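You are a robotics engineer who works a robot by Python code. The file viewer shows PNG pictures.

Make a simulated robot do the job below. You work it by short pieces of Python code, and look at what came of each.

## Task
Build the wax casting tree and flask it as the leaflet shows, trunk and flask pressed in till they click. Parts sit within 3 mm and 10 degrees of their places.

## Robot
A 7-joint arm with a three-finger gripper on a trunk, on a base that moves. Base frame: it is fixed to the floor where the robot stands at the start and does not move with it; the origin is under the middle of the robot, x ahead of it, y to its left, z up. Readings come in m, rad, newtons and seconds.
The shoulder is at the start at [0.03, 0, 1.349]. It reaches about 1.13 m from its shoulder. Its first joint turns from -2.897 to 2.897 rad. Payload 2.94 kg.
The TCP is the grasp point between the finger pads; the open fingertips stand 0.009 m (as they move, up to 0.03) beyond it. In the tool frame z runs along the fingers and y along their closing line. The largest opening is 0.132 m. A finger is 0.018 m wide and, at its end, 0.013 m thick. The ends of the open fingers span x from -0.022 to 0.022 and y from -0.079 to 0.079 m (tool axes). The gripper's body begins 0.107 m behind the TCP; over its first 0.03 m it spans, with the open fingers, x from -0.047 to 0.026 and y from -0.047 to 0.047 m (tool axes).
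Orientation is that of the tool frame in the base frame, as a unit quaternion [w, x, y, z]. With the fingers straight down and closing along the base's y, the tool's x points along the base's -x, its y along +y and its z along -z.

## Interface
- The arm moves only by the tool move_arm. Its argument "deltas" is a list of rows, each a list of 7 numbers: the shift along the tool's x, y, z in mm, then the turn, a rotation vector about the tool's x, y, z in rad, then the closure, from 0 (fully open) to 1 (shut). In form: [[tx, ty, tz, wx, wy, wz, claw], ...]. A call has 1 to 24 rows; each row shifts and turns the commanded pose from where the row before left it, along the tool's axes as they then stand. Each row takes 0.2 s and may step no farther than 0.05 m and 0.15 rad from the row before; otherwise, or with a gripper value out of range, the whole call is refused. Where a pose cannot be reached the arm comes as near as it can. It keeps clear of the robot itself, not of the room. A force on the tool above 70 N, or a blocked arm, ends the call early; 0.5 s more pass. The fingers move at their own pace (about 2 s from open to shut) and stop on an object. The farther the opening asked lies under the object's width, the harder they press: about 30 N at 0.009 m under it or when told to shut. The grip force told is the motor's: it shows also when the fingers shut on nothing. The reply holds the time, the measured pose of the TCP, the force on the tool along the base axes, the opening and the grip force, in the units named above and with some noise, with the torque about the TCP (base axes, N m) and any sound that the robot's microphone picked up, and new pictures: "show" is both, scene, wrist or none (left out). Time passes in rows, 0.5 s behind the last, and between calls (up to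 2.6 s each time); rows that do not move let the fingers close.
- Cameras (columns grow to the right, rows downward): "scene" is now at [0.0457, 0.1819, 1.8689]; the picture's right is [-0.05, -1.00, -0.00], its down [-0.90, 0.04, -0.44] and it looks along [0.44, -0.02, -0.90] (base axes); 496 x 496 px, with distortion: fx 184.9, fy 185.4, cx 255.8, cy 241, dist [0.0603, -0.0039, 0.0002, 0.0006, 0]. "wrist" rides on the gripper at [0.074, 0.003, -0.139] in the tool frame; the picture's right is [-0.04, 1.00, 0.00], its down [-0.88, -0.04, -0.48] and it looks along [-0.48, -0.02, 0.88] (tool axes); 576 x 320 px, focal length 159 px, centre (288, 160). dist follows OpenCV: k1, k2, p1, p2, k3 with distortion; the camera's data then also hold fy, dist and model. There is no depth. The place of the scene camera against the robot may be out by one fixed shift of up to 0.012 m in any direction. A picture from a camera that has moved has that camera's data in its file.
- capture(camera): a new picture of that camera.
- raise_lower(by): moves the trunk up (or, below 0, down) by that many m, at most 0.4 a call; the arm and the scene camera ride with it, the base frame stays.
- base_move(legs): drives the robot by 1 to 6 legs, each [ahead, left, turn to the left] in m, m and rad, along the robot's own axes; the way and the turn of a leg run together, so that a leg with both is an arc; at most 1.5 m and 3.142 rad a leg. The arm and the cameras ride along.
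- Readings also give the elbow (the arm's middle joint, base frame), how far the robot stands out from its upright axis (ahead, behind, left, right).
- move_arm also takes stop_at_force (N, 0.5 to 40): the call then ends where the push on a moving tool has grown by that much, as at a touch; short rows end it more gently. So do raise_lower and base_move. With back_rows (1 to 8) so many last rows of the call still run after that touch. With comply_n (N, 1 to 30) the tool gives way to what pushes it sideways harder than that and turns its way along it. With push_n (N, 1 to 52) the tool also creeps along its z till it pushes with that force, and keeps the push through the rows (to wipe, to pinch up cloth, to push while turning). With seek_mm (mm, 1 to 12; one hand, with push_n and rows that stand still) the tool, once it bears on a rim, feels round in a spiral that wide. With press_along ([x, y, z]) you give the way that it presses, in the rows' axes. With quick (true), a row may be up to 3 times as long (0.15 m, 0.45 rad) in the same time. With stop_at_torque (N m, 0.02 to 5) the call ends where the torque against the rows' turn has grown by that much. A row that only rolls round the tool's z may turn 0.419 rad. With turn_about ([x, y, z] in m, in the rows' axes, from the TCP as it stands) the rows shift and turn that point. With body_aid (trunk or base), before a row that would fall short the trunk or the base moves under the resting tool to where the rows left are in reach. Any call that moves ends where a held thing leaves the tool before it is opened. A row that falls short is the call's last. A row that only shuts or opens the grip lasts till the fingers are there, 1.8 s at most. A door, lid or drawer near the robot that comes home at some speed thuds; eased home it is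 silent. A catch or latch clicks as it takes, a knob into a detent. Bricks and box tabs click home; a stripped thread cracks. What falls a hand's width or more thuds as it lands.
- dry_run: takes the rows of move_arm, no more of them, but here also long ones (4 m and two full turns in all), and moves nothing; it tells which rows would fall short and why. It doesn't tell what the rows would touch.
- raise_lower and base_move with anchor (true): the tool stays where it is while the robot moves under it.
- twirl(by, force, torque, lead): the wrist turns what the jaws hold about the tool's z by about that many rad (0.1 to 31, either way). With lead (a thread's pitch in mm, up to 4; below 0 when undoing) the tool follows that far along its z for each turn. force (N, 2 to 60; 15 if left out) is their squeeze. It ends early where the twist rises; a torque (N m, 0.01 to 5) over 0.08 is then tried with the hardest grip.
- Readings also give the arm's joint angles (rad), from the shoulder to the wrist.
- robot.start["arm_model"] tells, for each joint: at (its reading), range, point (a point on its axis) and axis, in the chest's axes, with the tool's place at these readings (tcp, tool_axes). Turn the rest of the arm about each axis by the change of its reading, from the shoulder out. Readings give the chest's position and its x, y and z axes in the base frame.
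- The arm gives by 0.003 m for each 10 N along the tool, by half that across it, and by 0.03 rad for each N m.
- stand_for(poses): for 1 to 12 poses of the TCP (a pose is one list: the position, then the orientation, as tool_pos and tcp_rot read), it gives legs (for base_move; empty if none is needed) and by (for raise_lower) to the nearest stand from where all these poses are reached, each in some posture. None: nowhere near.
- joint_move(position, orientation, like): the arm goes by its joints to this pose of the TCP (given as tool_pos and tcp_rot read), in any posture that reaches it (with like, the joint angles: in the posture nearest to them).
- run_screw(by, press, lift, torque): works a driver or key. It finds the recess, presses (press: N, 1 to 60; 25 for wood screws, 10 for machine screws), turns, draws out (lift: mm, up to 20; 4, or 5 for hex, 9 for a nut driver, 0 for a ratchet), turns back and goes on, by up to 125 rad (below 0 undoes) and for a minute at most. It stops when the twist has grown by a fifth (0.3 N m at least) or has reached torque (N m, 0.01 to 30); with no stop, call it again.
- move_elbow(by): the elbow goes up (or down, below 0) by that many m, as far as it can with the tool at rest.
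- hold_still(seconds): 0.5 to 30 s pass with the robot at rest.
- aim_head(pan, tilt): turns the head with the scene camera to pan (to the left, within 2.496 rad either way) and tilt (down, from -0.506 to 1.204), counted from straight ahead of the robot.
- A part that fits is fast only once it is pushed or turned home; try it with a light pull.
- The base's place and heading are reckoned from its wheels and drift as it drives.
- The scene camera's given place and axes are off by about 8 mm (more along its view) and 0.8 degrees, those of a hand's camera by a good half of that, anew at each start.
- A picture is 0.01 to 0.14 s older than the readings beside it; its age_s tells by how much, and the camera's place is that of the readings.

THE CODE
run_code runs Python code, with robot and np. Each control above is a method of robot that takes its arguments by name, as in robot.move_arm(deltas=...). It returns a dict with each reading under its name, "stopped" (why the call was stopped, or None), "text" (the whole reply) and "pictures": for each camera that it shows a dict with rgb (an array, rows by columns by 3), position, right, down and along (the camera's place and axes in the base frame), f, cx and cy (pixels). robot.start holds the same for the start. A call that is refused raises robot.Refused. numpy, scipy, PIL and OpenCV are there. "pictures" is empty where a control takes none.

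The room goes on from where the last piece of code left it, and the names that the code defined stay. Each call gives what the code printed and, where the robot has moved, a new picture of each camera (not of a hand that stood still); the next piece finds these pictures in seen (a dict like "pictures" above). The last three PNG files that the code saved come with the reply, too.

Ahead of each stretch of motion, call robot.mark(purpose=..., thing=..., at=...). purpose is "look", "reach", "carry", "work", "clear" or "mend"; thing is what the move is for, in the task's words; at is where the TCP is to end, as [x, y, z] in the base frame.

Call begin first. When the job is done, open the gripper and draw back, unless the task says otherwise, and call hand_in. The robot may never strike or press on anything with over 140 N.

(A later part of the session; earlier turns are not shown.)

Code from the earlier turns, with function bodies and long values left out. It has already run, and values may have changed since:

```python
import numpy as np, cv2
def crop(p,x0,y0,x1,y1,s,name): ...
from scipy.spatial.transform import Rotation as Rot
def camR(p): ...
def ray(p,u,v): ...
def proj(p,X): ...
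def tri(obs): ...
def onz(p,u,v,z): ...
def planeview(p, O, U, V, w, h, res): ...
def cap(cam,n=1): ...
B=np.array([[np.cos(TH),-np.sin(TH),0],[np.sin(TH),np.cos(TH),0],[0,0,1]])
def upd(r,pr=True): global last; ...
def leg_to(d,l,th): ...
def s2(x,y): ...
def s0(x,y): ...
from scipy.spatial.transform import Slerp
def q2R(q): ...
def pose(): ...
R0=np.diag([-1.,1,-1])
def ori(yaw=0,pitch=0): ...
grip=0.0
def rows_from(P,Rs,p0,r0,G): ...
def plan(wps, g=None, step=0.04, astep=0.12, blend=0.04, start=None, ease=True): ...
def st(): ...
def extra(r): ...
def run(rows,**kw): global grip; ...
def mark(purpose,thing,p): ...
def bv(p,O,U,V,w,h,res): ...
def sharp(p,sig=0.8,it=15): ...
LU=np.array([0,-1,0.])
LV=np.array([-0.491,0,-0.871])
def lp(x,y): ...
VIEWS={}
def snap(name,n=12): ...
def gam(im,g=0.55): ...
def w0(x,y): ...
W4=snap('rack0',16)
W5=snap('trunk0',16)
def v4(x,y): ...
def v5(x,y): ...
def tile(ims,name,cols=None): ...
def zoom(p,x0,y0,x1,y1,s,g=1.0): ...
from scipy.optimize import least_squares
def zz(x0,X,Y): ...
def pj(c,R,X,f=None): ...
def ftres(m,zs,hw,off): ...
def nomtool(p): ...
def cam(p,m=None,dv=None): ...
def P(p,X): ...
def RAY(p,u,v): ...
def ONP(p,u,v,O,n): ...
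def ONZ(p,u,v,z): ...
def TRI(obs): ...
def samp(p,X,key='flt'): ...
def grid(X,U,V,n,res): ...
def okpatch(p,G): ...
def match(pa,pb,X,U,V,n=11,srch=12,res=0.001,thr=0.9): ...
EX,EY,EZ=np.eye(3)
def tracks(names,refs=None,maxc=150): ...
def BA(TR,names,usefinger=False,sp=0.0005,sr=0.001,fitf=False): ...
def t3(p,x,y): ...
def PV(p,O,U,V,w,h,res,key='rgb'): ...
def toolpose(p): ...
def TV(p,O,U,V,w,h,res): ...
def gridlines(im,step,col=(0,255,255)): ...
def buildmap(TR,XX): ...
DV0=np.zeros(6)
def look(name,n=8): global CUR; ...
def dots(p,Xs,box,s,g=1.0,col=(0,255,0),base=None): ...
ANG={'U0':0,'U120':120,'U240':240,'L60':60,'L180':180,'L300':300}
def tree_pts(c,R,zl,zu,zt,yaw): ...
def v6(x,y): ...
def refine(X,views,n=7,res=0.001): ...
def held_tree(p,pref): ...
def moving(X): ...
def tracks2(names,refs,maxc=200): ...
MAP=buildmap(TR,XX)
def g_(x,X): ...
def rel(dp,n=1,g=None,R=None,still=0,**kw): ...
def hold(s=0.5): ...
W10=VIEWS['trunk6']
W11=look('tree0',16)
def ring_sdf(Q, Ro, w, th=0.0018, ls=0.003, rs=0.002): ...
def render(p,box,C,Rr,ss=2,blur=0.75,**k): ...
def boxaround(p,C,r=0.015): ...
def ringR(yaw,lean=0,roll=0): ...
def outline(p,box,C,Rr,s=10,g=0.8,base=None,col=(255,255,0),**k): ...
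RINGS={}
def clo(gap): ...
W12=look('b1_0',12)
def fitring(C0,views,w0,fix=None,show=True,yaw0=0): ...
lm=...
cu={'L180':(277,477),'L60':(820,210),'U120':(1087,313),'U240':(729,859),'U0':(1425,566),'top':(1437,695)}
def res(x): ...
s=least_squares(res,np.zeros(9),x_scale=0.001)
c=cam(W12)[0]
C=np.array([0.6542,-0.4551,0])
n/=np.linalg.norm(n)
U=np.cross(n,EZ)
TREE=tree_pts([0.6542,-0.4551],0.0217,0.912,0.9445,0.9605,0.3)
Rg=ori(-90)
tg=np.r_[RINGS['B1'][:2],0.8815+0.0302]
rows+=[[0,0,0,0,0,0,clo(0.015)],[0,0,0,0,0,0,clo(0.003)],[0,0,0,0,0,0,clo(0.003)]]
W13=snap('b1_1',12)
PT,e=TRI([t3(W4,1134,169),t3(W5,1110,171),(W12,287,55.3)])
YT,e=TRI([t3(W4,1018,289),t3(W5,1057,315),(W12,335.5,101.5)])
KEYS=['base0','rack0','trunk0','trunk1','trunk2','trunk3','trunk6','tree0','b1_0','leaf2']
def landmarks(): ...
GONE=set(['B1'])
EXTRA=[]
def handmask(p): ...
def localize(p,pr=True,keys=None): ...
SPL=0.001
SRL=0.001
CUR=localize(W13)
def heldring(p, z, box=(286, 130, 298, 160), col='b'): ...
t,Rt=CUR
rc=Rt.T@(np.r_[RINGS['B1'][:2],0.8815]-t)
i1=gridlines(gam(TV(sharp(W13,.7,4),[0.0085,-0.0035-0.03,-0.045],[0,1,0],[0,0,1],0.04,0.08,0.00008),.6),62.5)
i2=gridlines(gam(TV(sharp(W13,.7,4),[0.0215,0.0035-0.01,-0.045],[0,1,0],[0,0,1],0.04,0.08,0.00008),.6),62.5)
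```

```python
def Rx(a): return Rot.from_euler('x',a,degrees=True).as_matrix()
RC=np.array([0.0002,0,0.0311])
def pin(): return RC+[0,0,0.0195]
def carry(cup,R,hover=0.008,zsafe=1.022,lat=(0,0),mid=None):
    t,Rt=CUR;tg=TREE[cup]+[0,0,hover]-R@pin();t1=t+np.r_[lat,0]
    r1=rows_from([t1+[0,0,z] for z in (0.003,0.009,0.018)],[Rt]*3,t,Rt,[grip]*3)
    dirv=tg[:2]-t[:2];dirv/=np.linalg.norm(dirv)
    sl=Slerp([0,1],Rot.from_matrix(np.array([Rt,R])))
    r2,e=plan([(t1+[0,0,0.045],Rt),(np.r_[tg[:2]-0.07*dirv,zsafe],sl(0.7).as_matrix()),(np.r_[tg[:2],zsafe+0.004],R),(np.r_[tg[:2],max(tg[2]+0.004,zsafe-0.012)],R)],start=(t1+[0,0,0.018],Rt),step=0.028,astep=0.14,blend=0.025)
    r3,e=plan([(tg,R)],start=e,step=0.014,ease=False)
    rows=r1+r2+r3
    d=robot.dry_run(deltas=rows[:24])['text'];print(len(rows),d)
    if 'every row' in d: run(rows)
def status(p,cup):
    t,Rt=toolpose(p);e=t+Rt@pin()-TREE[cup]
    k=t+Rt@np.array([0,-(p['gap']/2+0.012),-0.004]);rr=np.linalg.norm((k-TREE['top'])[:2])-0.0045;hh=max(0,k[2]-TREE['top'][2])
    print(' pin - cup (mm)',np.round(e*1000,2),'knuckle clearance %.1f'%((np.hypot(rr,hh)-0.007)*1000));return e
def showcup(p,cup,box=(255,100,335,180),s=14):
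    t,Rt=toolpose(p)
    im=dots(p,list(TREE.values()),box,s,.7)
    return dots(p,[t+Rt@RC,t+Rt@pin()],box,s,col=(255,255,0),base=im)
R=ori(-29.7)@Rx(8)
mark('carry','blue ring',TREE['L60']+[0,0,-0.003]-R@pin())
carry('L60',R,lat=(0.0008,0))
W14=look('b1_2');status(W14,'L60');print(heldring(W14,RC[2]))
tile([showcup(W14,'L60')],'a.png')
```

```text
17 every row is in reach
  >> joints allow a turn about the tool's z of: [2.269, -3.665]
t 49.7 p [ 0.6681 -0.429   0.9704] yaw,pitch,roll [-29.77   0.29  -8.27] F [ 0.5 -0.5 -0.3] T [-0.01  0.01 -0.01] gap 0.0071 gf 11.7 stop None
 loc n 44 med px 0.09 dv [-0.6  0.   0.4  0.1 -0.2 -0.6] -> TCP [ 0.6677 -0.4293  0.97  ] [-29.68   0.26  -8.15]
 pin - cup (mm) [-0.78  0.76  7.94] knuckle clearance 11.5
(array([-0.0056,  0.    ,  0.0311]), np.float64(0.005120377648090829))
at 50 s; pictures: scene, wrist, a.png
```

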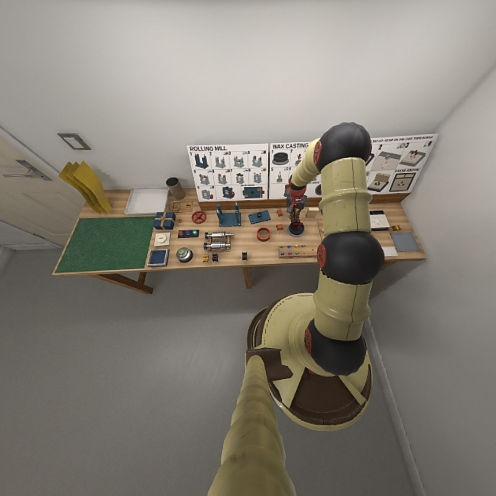

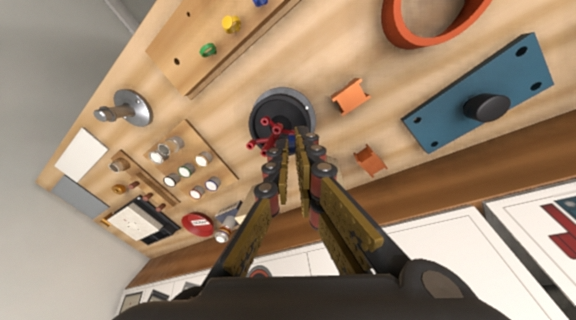

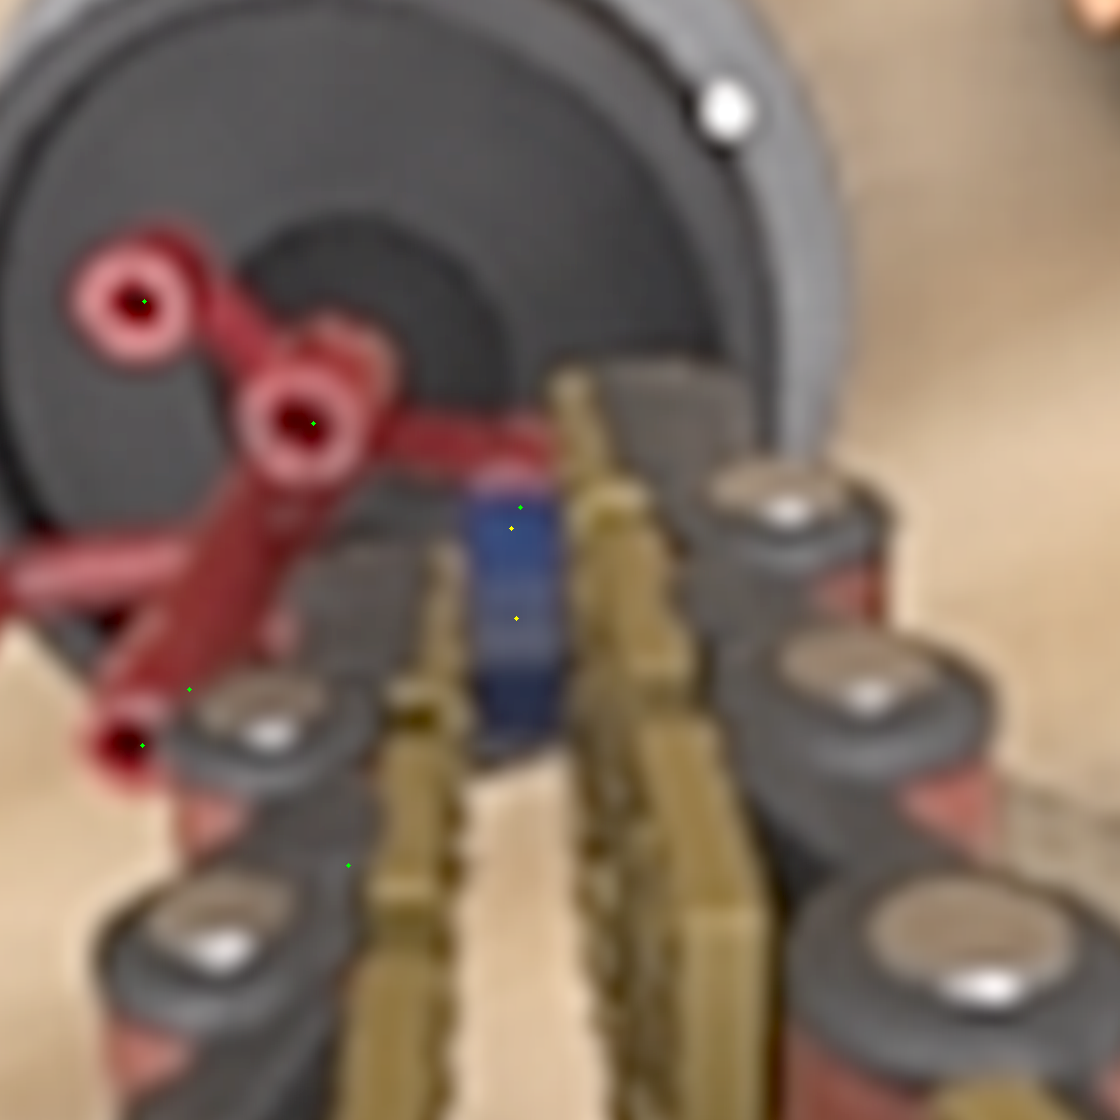

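```python
def cupoff(p,k):
    X=TREE[k];res=0.0001;G=grid(X,EX,EY,70,res);a=samp(p,G);a=a[...,0]+a[...,1]
    ax=np.arange(-45,46)*res;r=np.hypot(ax[None],ax[:,None]);an=((r>0.0028)&(r<0.0042))*1.;di=(r<0.0018)*1.
    K=(an/an.sum()-di/di.sum()).astype(np.float32)
    sc=cv2.matchTemplate(a,K,cv2.TM_CCORR);j,i=np.unravel_index(sc.argmax(),sc.shape)
    return np.array([(i-25)*res,(j-25)*res]),float(sc.max())
for w in (W10,W11,W14):
    print({k:(np.round(cupoff(w,k)[0]*1000,1).tolist(),round(cupoff(w,k)[1])) for k in TREE})
def treeoff(p,ks):
    o=np.array([cupoff(p,k)[0] for k in ks]);print(' tree offsets',np.round(o*1000,1).tolist());return np.r_[o.mean(0),0]
e=status(W14,'L60')-treeoff(W14,['L180','U120']);print(e)
rel(np.r_[-e[:2],-0.0045],2)
W15=look('b1_3');e=status(W15,'L60')-treeoff(W15,['L180','U120']);print(e)
tile([showcup(W15,'L60')],'a.png')
```

```text
{'top': ([0.7, -0.5], 132), 'U0': ([0.7, -1.2], 174), 'U120': ([0.0, -0.1], 94), 'U240': ([0.6, -0.1], 96), 'L60': ([-1.0, -2.4], 19), 'L180': ([0.7, 0.3], 52), 'L300': ([0.5, -0.4], 67)}
{'top': ([-0.1, 0.1], 98), 'U0': ([0.4, -0.3], 152), 'U120': ([0.0, -0.3], 83), 'U240': ([0.1, 0.0], 58), 'L60': ([0.2, -0.2], 53), 'L180': ([-0.2, 0.0], 71), 'L300': ([0.1, -0.2], 74)}
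{'top': ([-0.4, -1.4], 133), 'U0': ([-2.0, 2.5], 27), 'U120': ([-0.3, -0.7], 117), 'U240': ([0.0, -0.9], 167), 'L60': ([1.6, 1.3], 45), 'L180': ([-0.1, -0.8], 129), 'L300': ([2.5, -2.3], 25)}
 pin - cup (mm) [-0.78  0.76  7.94] knuckle clearance 11.5
 tree offsets [[-0.1, -0.8], [-0.3, -0.7]]
[-0.0006  0.0015  0.0079]
  >> joints allow a turn about the tool's z of: [2.269, -3.665]
t 51.1 p [ 0.6686 -0.432   0.9657] yaw,pitch,roll [-29.77   0.29  -8.27] F [ 0.5 -0.3  0.2] T [ 0.01  0.01 -0.02] gap 0.0071 gf 11.8 stop None
 loc n 44 med px 0.08 dv [-0.7 -0.1 -0.3  0.2 -0.2  0.6] -> TCP [ 0.6681 -0.4317  0.9664] [-29.7    0.25  -8.17]
 pin - cup (mm) [-0.37 -1.7   4.27] knuckle clearance 7.4
 tree offsets [[-0.1, -0.8], [-0.2, -0.7]]
[-0.0002 -0.0009  0.0043]
at 51 s; pictures: scene, wrist, a.png
```

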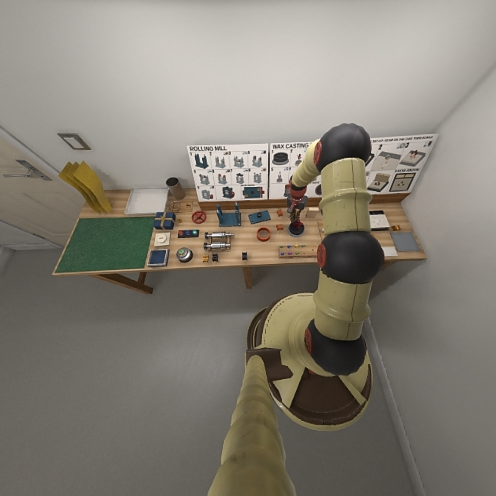

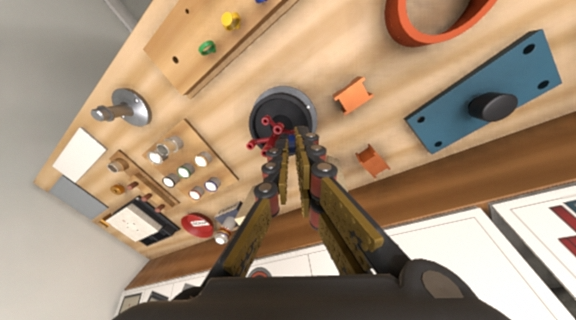

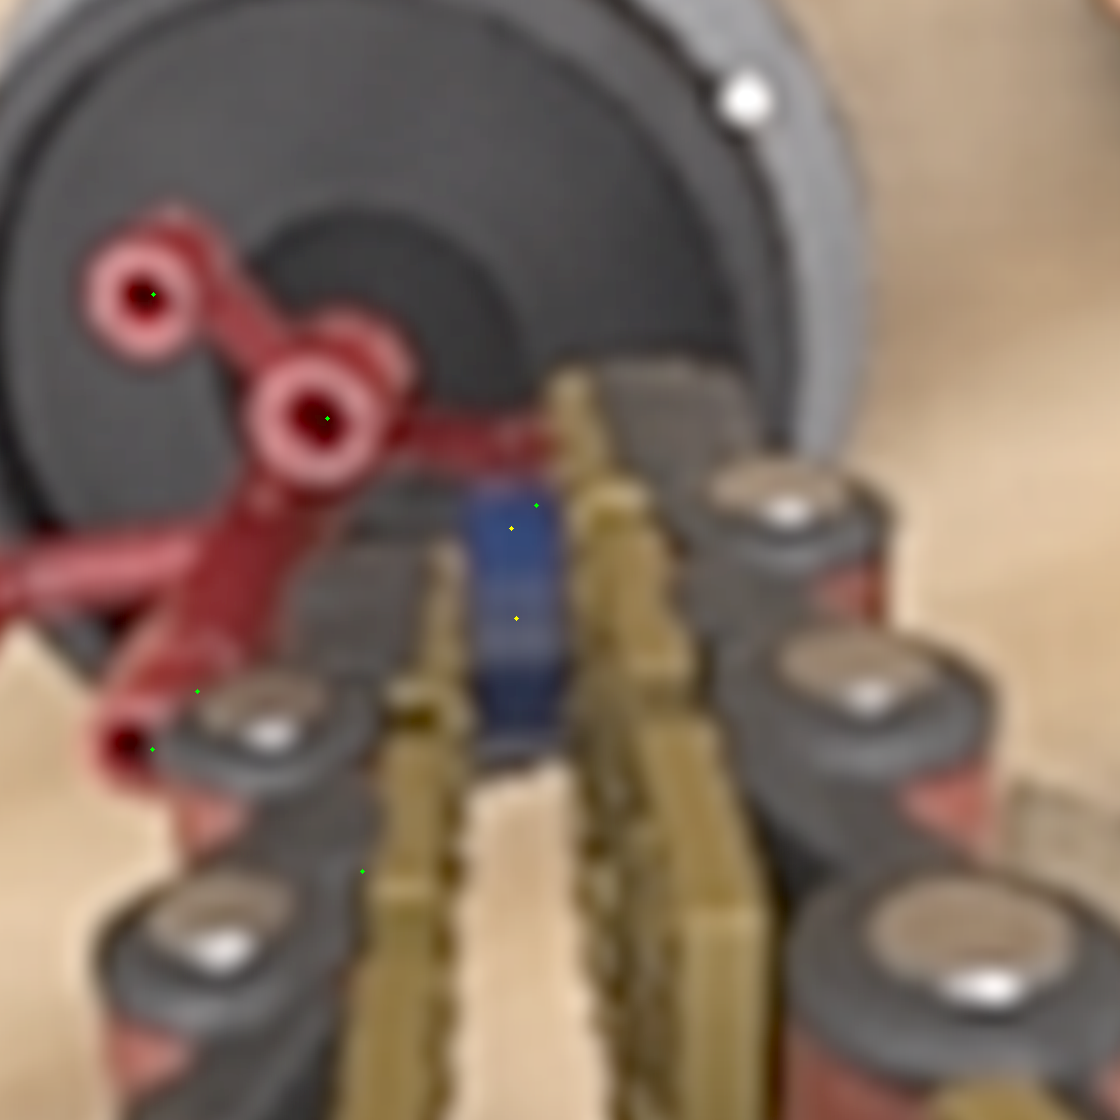

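```python
def insert(e,depth,stepz=0.0007,f=2.0):
    t,Rt=CUR;n=int(np.ceil(depth/stepz))
    rows=rows_from([t+np.r_[-e[:2],-depth*k/n] for k in range(1,n+1)],[Rt]*n,t,Rt,[grip]*n)+[[0,0,0,0,0,0,grip]]*2
    return run(rows,stop_at_force=f)
insert(e*0.85,0.0075)
W16=look('b1_4');e=status(W16,'L60')-treeoff(W16,['L180','U120']);print(e)
tile([showcup(W16,'L60')],'a.png')
S=cap('scene',8);tile([zoom(S,275,200,320,245,22,.7)],'b.png')
```

```text
>> joints allow a turn about the tool's z of: [2.269, -3.665]
  >> stopped in row 8: the force on the tool changed by as much as was asked; the commanded pose now lies on the row's line, as far along as the tool got
t 53.3 p [ 0.6689 -0.4307  0.9653] yaw,pitch,roll [-29.77   0.29  -8.27] F [ 0.3 -0.1  0.3] T [ 0.02 -0.02 -0.01] gap 0.0071 gf 11.7 stop stopped in row 8: the force on the tool changed by as much as was asked; the commanded pose now lies on the row's line, as far along as the tool got
 loc n 43 med px 0.08 dv [-0.5  0.5 -0.6  0.5  0.1  0.6] -> TCP [ 0.6687 -0.4309  0.9647] [-29.68   0.31  -8.13]
 pin - cup (mm) [ 0.23 -0.92  2.59] knuckle clearance 6.6
 tree offsets [[-0.2, -0.9], [-0.5, -0.8]]
[ 0.0006 -0.0001  0.0026]
at 53 s; pictures: scene, wrist, a.png, b.png
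```

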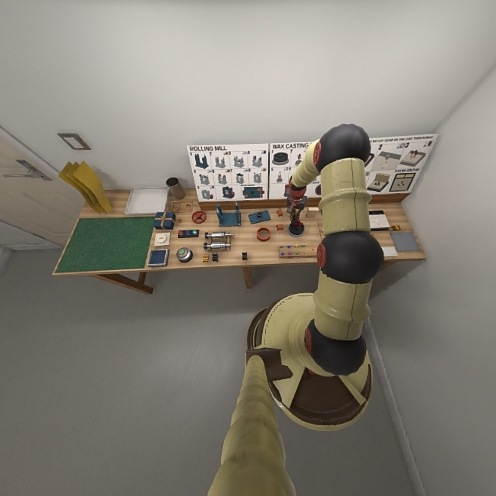

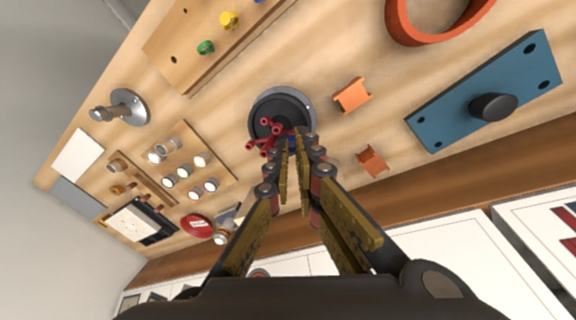

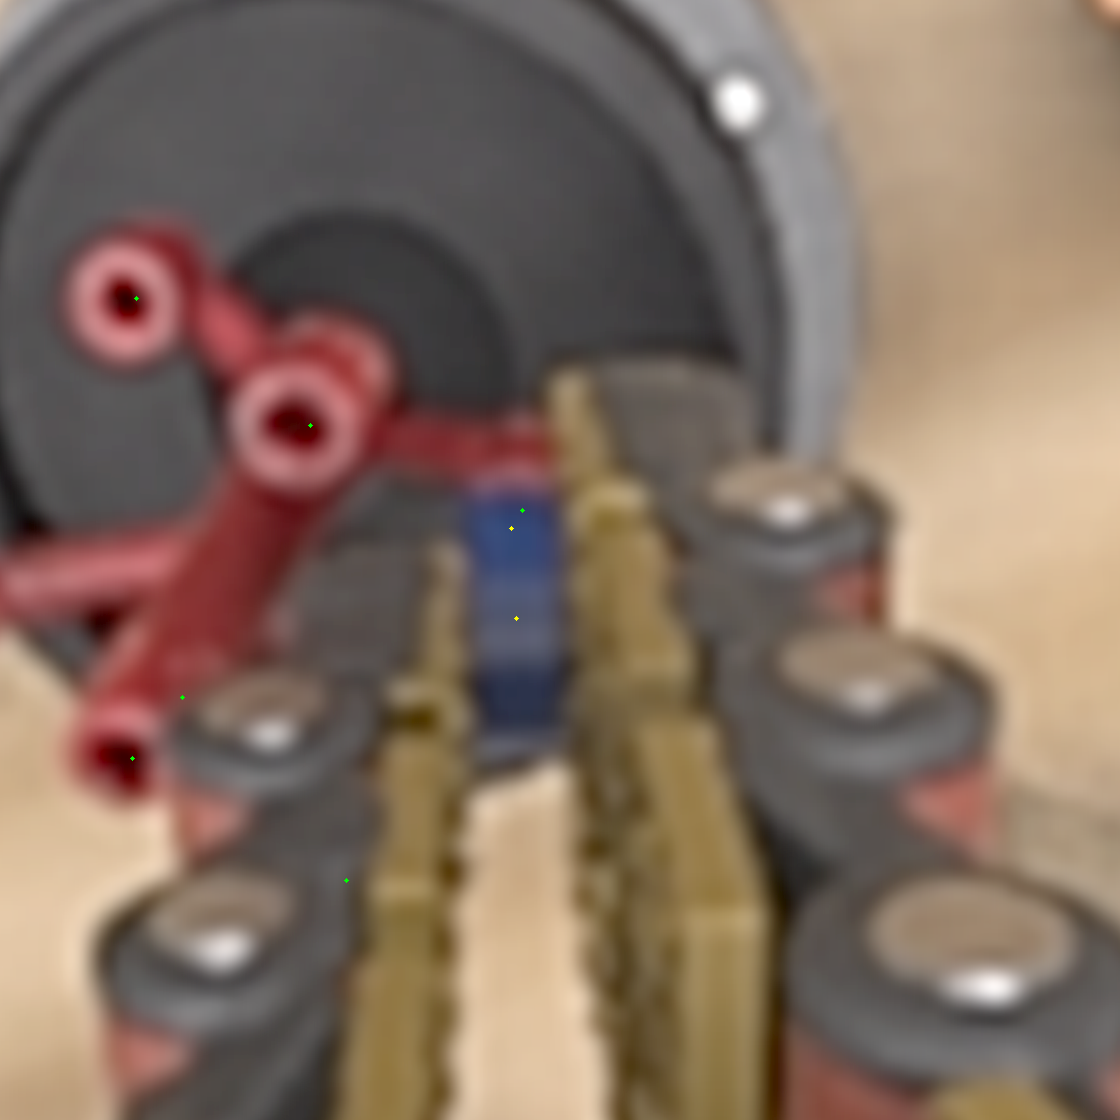

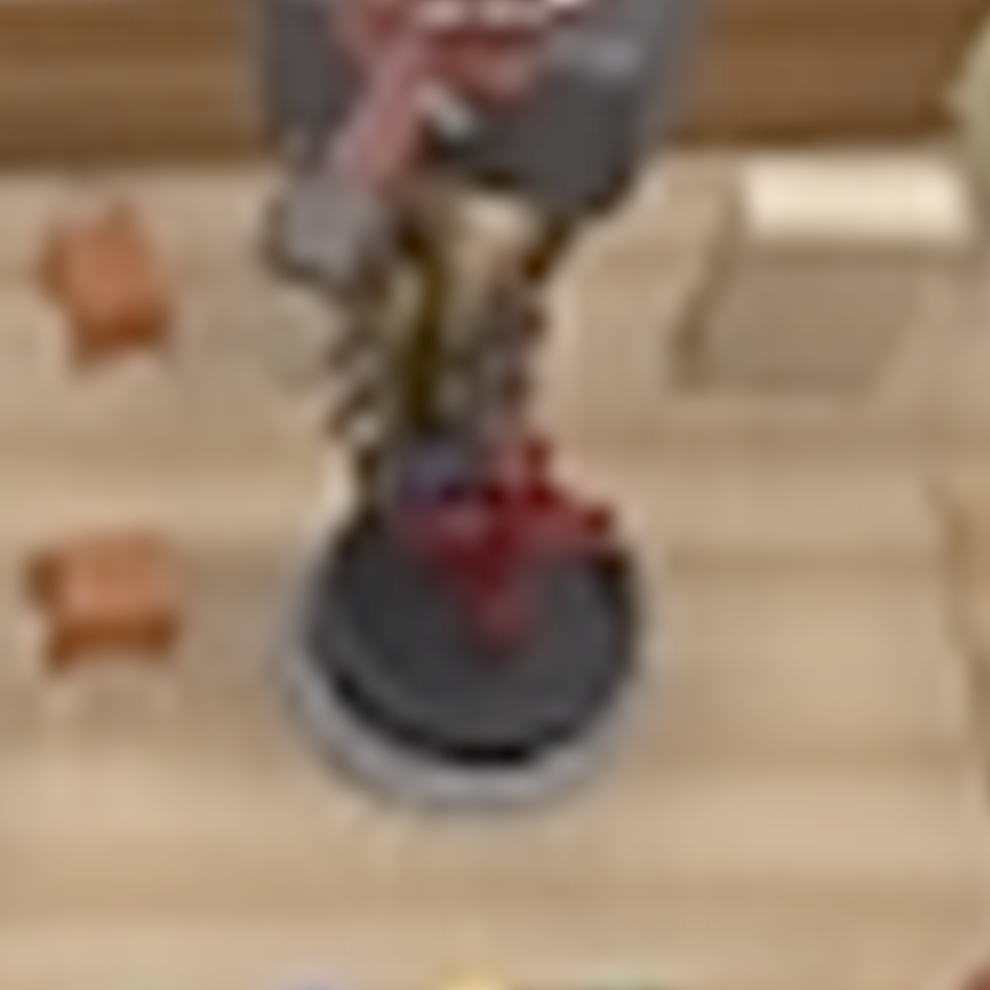

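```python
def mf(r):
    f=np.array(r['mean force'])@B;print(' mean F bench',np.round(f,2),'tool',np.round(f@CUR[1],2));return f
r=rel([-0.0005,0.0001,-0.0018],3,still=4);mf(r)
W16=look('b1_4');e=status(W16,'L60')-treeoff(W16,['L180','U120']);print(e)
tile([showcup(W16,'L60')],'a.png')
```

```text
>> mean force: [-0.79, 0.09, 0.17]
  >> joints allow a turn about the tool's z of: [2.269, -3.665]
t 54.8 p [ 0.6683 -0.4311  0.9615] yaw,pitch,roll [-29.77   0.29  -8.27] F [ 0.2  0.7 -0.5] T [-0.    0.09 -0.01] gap 0.0071 gf 11.5 stop None
 mean F bench [-0.72  0.33  0.17] tool [ 0.79 -0.1  -0.16]
 loc n 43 med px 0.10 dv [-0.6  0.3  0.1 -0.9  0.6  1. ] -> TCP [ 0.6681 -0.431   0.9618] [-29.69   0.22  -8.13]
 pin - cup (mm) [-0.38 -0.95 -0.26] knuckle clearance 4.3
 tree offsets [[0.0, -1.0], [-0.3, -0.8]]
[-0.0002 -0.     -0.0003]
at 55 s; pictures: scene, wrist, a.png
```

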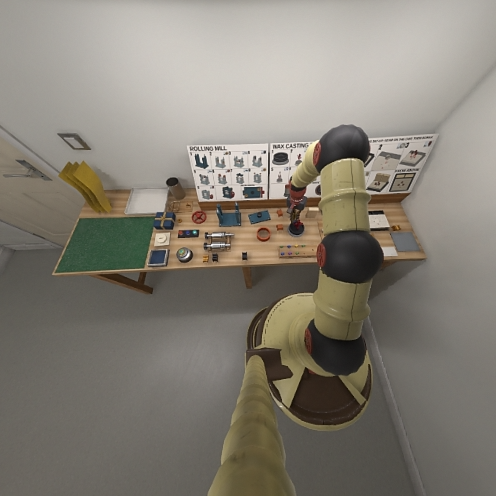

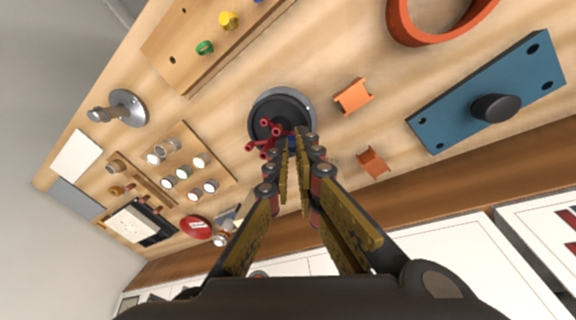

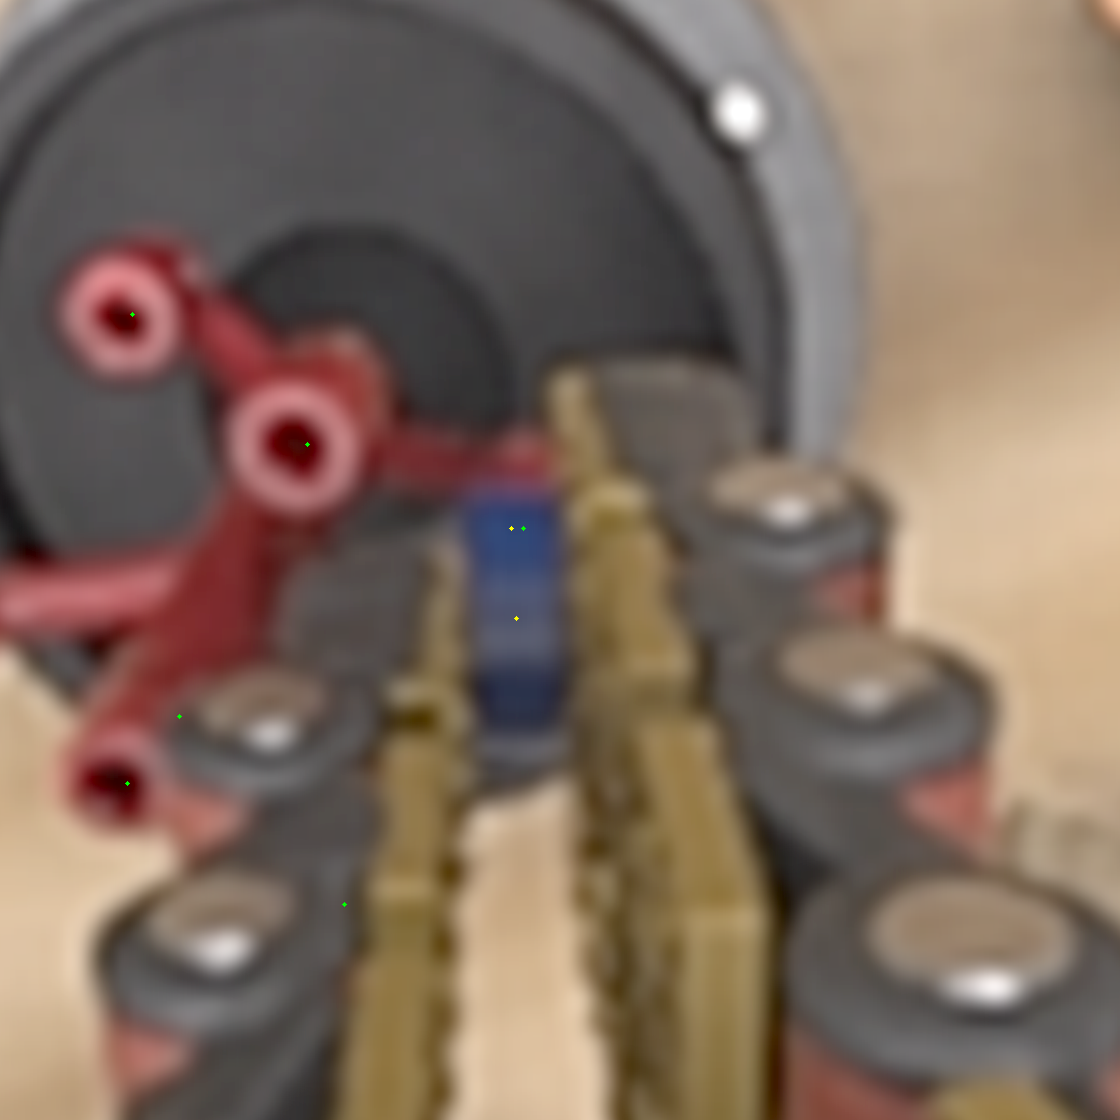

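```python
r=insert(np.array([0.0002,-0.0002,0]),0.0026,f=2.5)
if 'mean force' in r: mf(r)
W16=look('b1_4');e=status(W16,'L60')-treeoff(W16,['L180','U120']);print(e)
tile([showcup(W16,'L60')],'a.png')
```

```text
>> mean force: [-0.18, -0.02, 0.38]
  >> joints allow a turn about the tool's z of: [2.269, -3.665]
t 56.2 p [ 0.6682 -0.4298  0.9592] yaw,pitch,roll [-29.77   0.29  -8.27] F [-1.1  0.4 -0.2] T [-0.05 -0.    0.02] gap 0.0071 gf 12.2 stop None
 mean F bench [-0.18  0.04  0.38] tool [ 0.17 -0.11 -0.37]
 loc n 43 med px 0.11 dv [-0.   0.3 -0.9  0.4  0.2  0.2] -> TCP [ 0.6678 -0.4306  0.9596] [-29.68   0.3   -8.19]
 pin - cup (mm) [-0.68 -0.66 -2.52] knuckle clearance 3.1
 tree offsets [[-0.2, -0.7], [-0.4, -0.7]]
[-0.0004  0.     -0.0025]
at 56 s; pictures: scene, wrist, a.png
```

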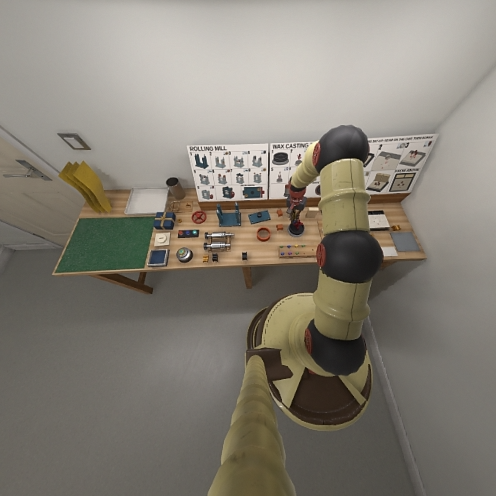

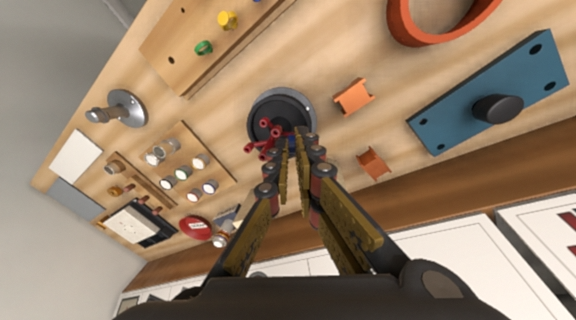

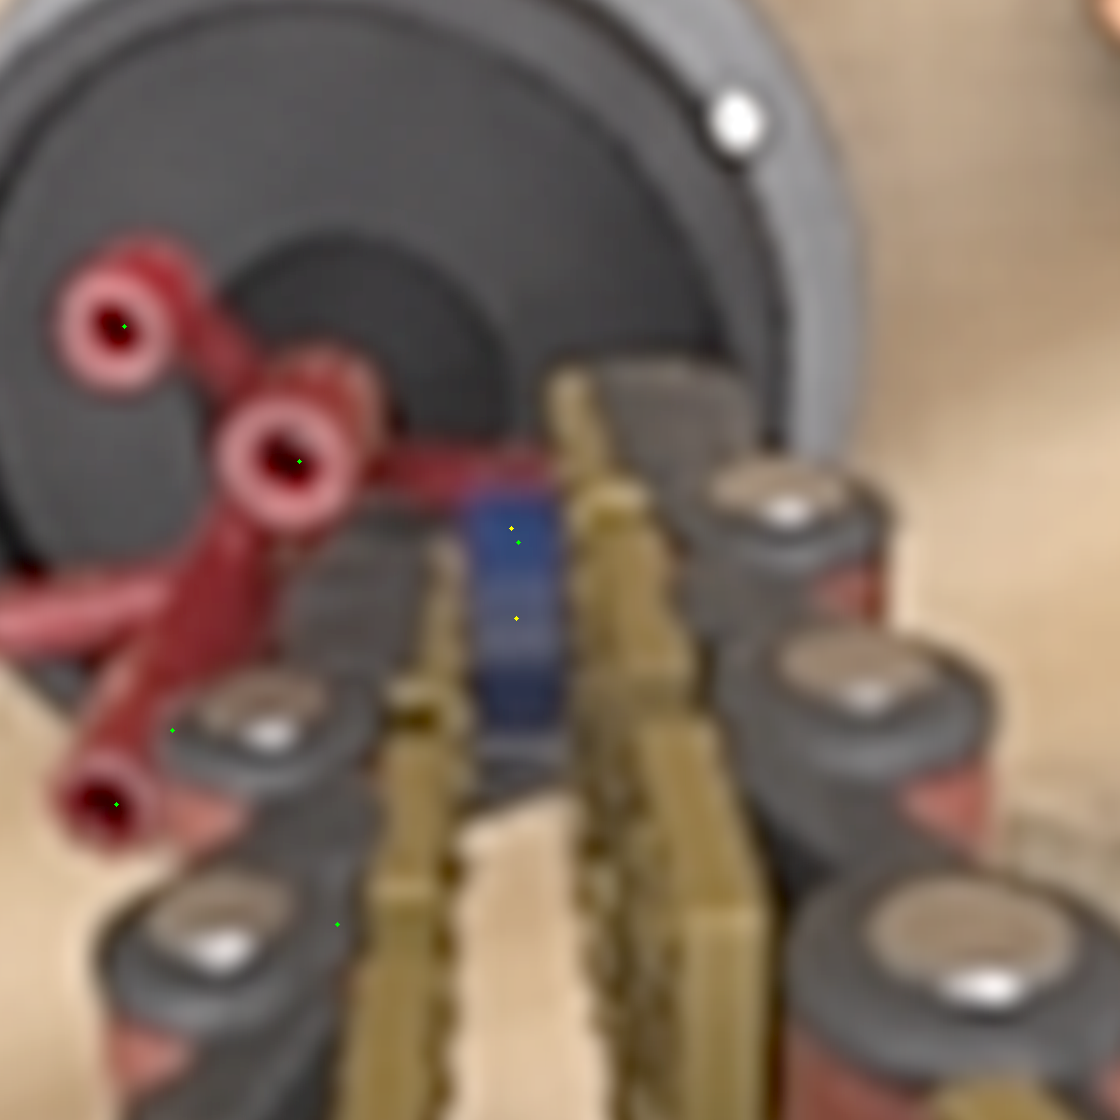

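```python
r=insert(np.array([0.0,0.0,0]),0.0016,f=2.0)
if 'mean force' in r: mf(r)
W16=look('b1_4');e=status(W16,'L60')-treeoff(W16,['L180','U120']);print(e)
mark('clear','blue ring',CUR[0]+[0,0,0.04])
run([[0,0,0,0,0,0,clo(0.011)]]*2)
W17=look('b1_5');e=status(W17,'L60')-treeoff(W17,['L180','U120']);print(e)
tile([showcup(W16,'L60',s=10),showcup(W17,'L60',s=10)],'a.png')
```

```text
>> joints allow a turn about the tool's z of: [2.269, -3.665]
  >> stopped in row 4: the force on the tool changed by as much as was asked; the commanded pose now lies on the row's line, as far along as the tool got
t 57.5 p [ 0.6685 -0.4301  0.9583] yaw,pitch,roll [-29.76   0.4   -8.26] F [-0.4 -0.8  2.2] T [-0.08  0.06  0.01] gap 0.0071 gf 11.8 stop stopped in row 4: the force on the tool changed by as much as was asked; the commanded pose now lies on the row's line, as far along as the tool got
 loc n 43 med px 0.10 dv [ 0.4 -0.7  0.3  0.1  0.5 -0.2] -> TCP [ 0.6678 -0.4304  0.9584] [-29.68   0.33  -8.28]
 pin - cup (mm) [-0.73 -0.55 -3.71] knuckle clearance 2.7
 tree offsets [[-0.2, -0.7], [-0.4, -0.7]]
[-0.0004  0.0002 -0.0037]
  >> mean force: [0.02, -0.64, 0.45]
  >> joints allow a turn about the tool's z of: [2.269, -3.665]
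t 58.7 p [ 0.6671 -0.429   0.9584] yaw,pitch,roll [-29.77   0.3   -8.39] F [ 0.6 -1.2  0. ] T [-0.01  0.03  0.01] gap 0.0107 gf 0.1 stop None
 loc n 43 med px 0.11 dv [ 0.1  1.1 -0.1 -0.5  0.3  0.3] -> TCP [ 0.668  -0.4299  0.9581] [-29.68   0.22  -8.36]
 pin - cup (mm) [-0.63 -0.02 -3.99] knuckle clearance 1.7
 tree offsets [[-0.1, -0.9], [-0.2, -0.8]]
[-0.0005  0.0008 -0.004 ]
at 59 s; pictures: scene, wrist, a.png
```

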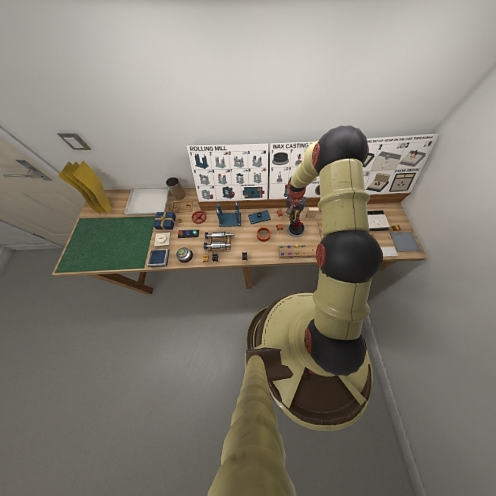

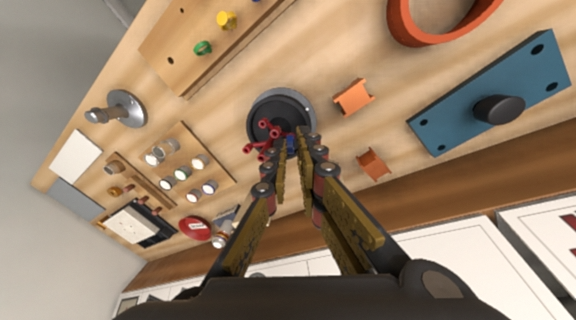

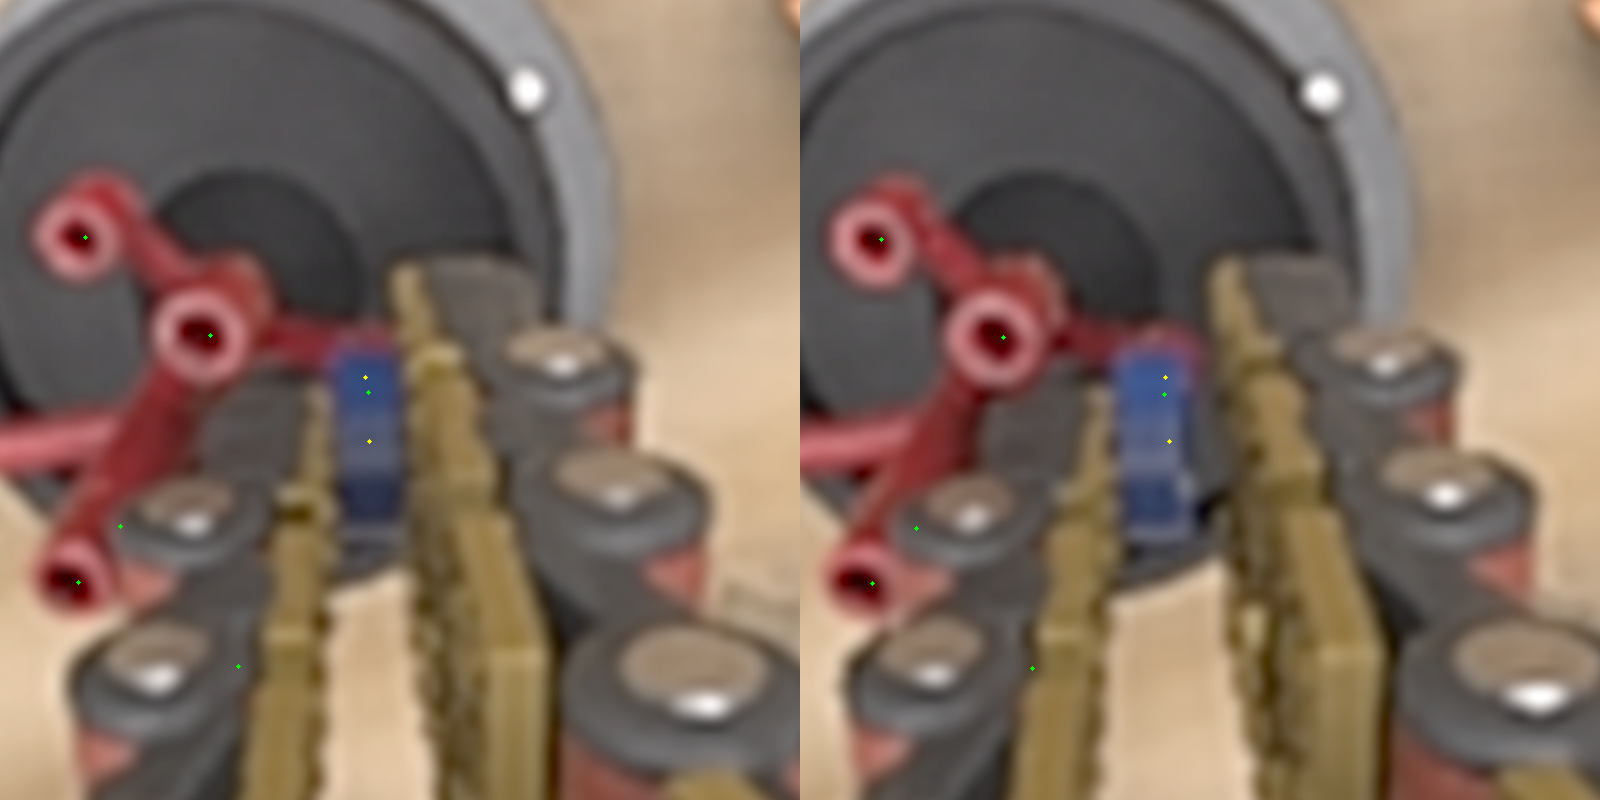

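```python
def withdraw(cup,inw=0.0006,ztop=1.0):
    t,Rt=CUR;o=TREE[cup]-TREE['top'];o[2]=0;o/=max(np.linalg.norm(o),1e-9);H=ztop-t[2]
    Ps=[t-o*inw+EZ*0.001,t-o*inw+EZ*0.003,t-o*inw+EZ*0.0055,t-o*inw*0.5+EZ*0.009,t+o*0.0015+EZ*0.017,t+o*0.003+EZ*(0.017+H)/2,t+o*0.004+EZ*H]
    run(rows_from(Ps,[Rt]*len(Ps),t,Rt,[grip]*len(Ps)))
withdraw('L60')
W18=look('b1_6',12)
def showring(p,cups,box=(255,95,335,175),s=14,off=np.zeros(3)):
    im=dots(p,list(TREE.values()),box,s,.7)
    for k in cups:
        im=outline(p,box,TREE[k]+[0,0,0.0135]+off,ringR(ANG.get(k,0)),s=s,base=im,Ro=0.0102,w=0.007 if k[0]=='L' else 0.004)
    return im
o=treeoff(W18,['L180','U120'])
tile([showring(W18,['L60'],off=o)],'a.png')
```

```text
>> joints allow a turn about the tool's z of: [2.269, -3.665]
t 60.6 p [ 0.671  -0.4265  0.9996] yaw,pitch,roll [-29.65   0.29  -8.39] F [0.2 0.2 0.8] T [0.03 0.02 0.01] gap 0.0107 gf 0.0 stop None
 loc n 47 med px 0.09 dv [-0.5  0.5  0.1  0.9  0.2  0.3] -> TCP [ 0.6706 -0.4263  0.9992] [-29.7    0.29  -8.41]
 tree offsets [[0.0, -0.5], [-0.2, -0.5]]
at 61 s; pictures: scene, wrist, a.png
```

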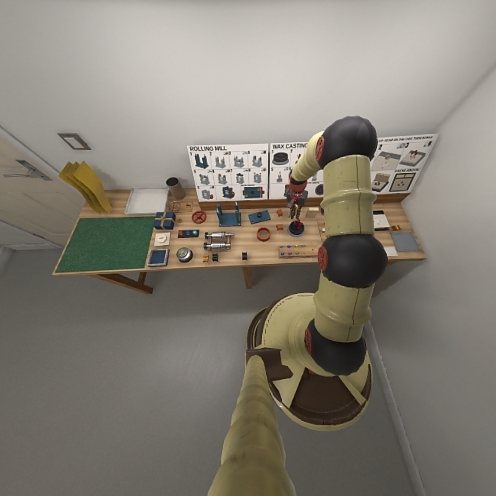

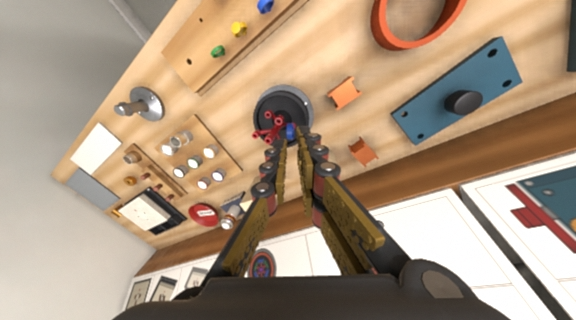

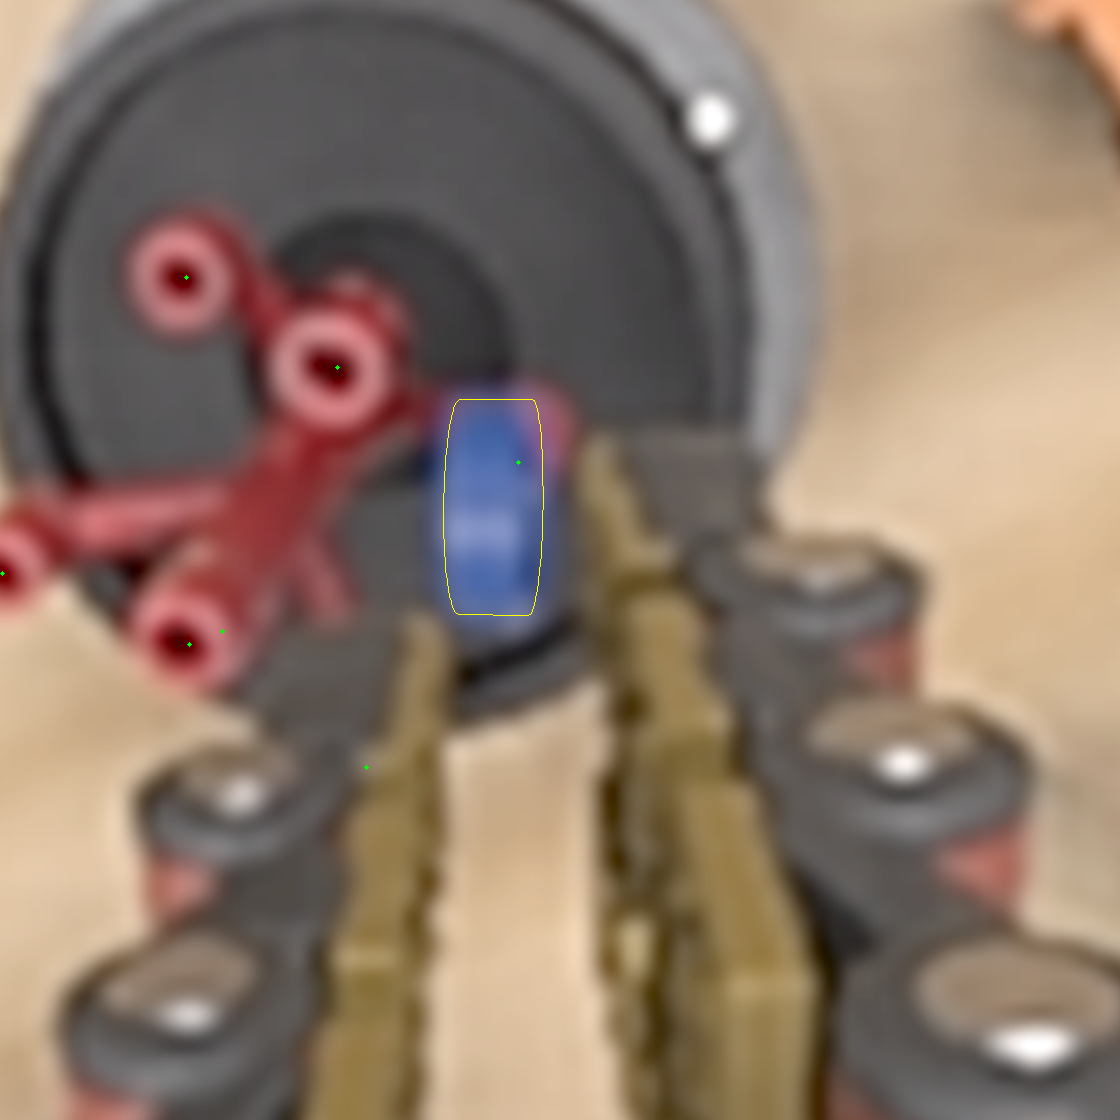

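```python
KEYS+=['b1_1','b1_6','b1_2']
RINGS['B3'][:3]=[0.4843,-0.3513,0.8815];RINGS['G3'][:3]=[0.528,-0.3512,0.8815]
HOLE1=ONZ(W14,178.7,41.2,0.868);print(HOLE1)
def goring(n,yaw,thing,gap=0.017,z=0.9255,xy=None):
    x=RINGS[n][:2] if xy is None else xy;t,Rt=CUR;R=ori(yaw);tg=np.r_[x,z]
    mark('reach',thing,np.r_[x,z-0.0135])
    y0=Rot.from_matrix(Rt@R0.T).as_euler('ZYX',degrees=True)[0]
    dirv=tg[:2]-t[:2];L=np.linalg.norm(dirv);dirv/=L
    rows,end=plan([(np.r_[t[:2]+dirv*0.075,1.004],ori(y0+(yaw-y0)*0.45)),(np.r_[x,0.955],R),(tg,R)],g=clo(gap),start=CUR,step=0.03,astep=0.14,blend=0.035)
    d=robot.dry_run(deltas=rows[:24])['text'];print(len(rows),d)
    if 'every row' in d: run(rows)
goring('B2',-90,'blue ring')
W19=look('b2_0',12);t,Rt=CUR
rc=Rt.T@(np.r_[RINGS['B2'][:2],0.8815]-t);print('ring in tool',rc,heldring(W19,rc[2]))
tile([outline(W19,(255,95,335,175),np.r_[RINGS['B2'][:2],0.8815],ringR(0),s=12,Ro=0.0102,w=0.007)],'a.png')
def sideview(p,cups,res=0.0001):
    c=cam(p)[0];C=np.r_[TREE['top'][:2],0.93];n=C-c;n/=np.linalg.norm(n);U=np.cross(n,EZ);U/=np.linalg.norm(U);V=np.cross(n,U)
    O=C-0.05*U-0.06*V;im=np.ascontiguousarray(gam(PV(sharp(p,.7,3),O,U,V,0.1,0.11,res),.7))
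    def px(X):
        d=X-c;Y=c+d*((C-c)@n)/(d@n);return int(round((Y-O)@U/res)),int(round((Y-O)@V/res))
    for X in TREE.values(): cv2.circle(im,px(X),2,(0,255,0),-1)
    for k in cups:
        Rr=ringR(ANG.get(k,0));w=0.0035 if k[0]=='L' else 0.002
        for a in np.arange(0,6.28,0.2):
            for sx in (-w,w): cv2.circle(im,px(TREE[k]+[0,0,0.0135]+Rr@[sx,0.0102*np.cos(a),0.0102*np.sin(a)]),1,(255,255,0),-1)
    return im
tile([sideview(W19,['L60'])],'b.png')
```

```text
[ 0.4952 -0.5103  0.868 ]
10 every row is in reach
  >> joints allow a turn about the tool's z of: [1.396, -4.538]
t 63.0 p [ 0.5283 -0.395   0.9275] yaw,pitch,roll [-89.84   0.09   0.07] F [-0.3  0.1 -0.4] T [ 0.01 -0.   -0.02] gap 0.0167 gf 0.0 stop None
few features 2
ring in tool [0.0015 0.0024 0.0457] (array([0.0003, 0.    , 0.0457]), np.float64(0.009985976252017009))
at 63 s; pictures: scene, wrist, a.png, b.png
```

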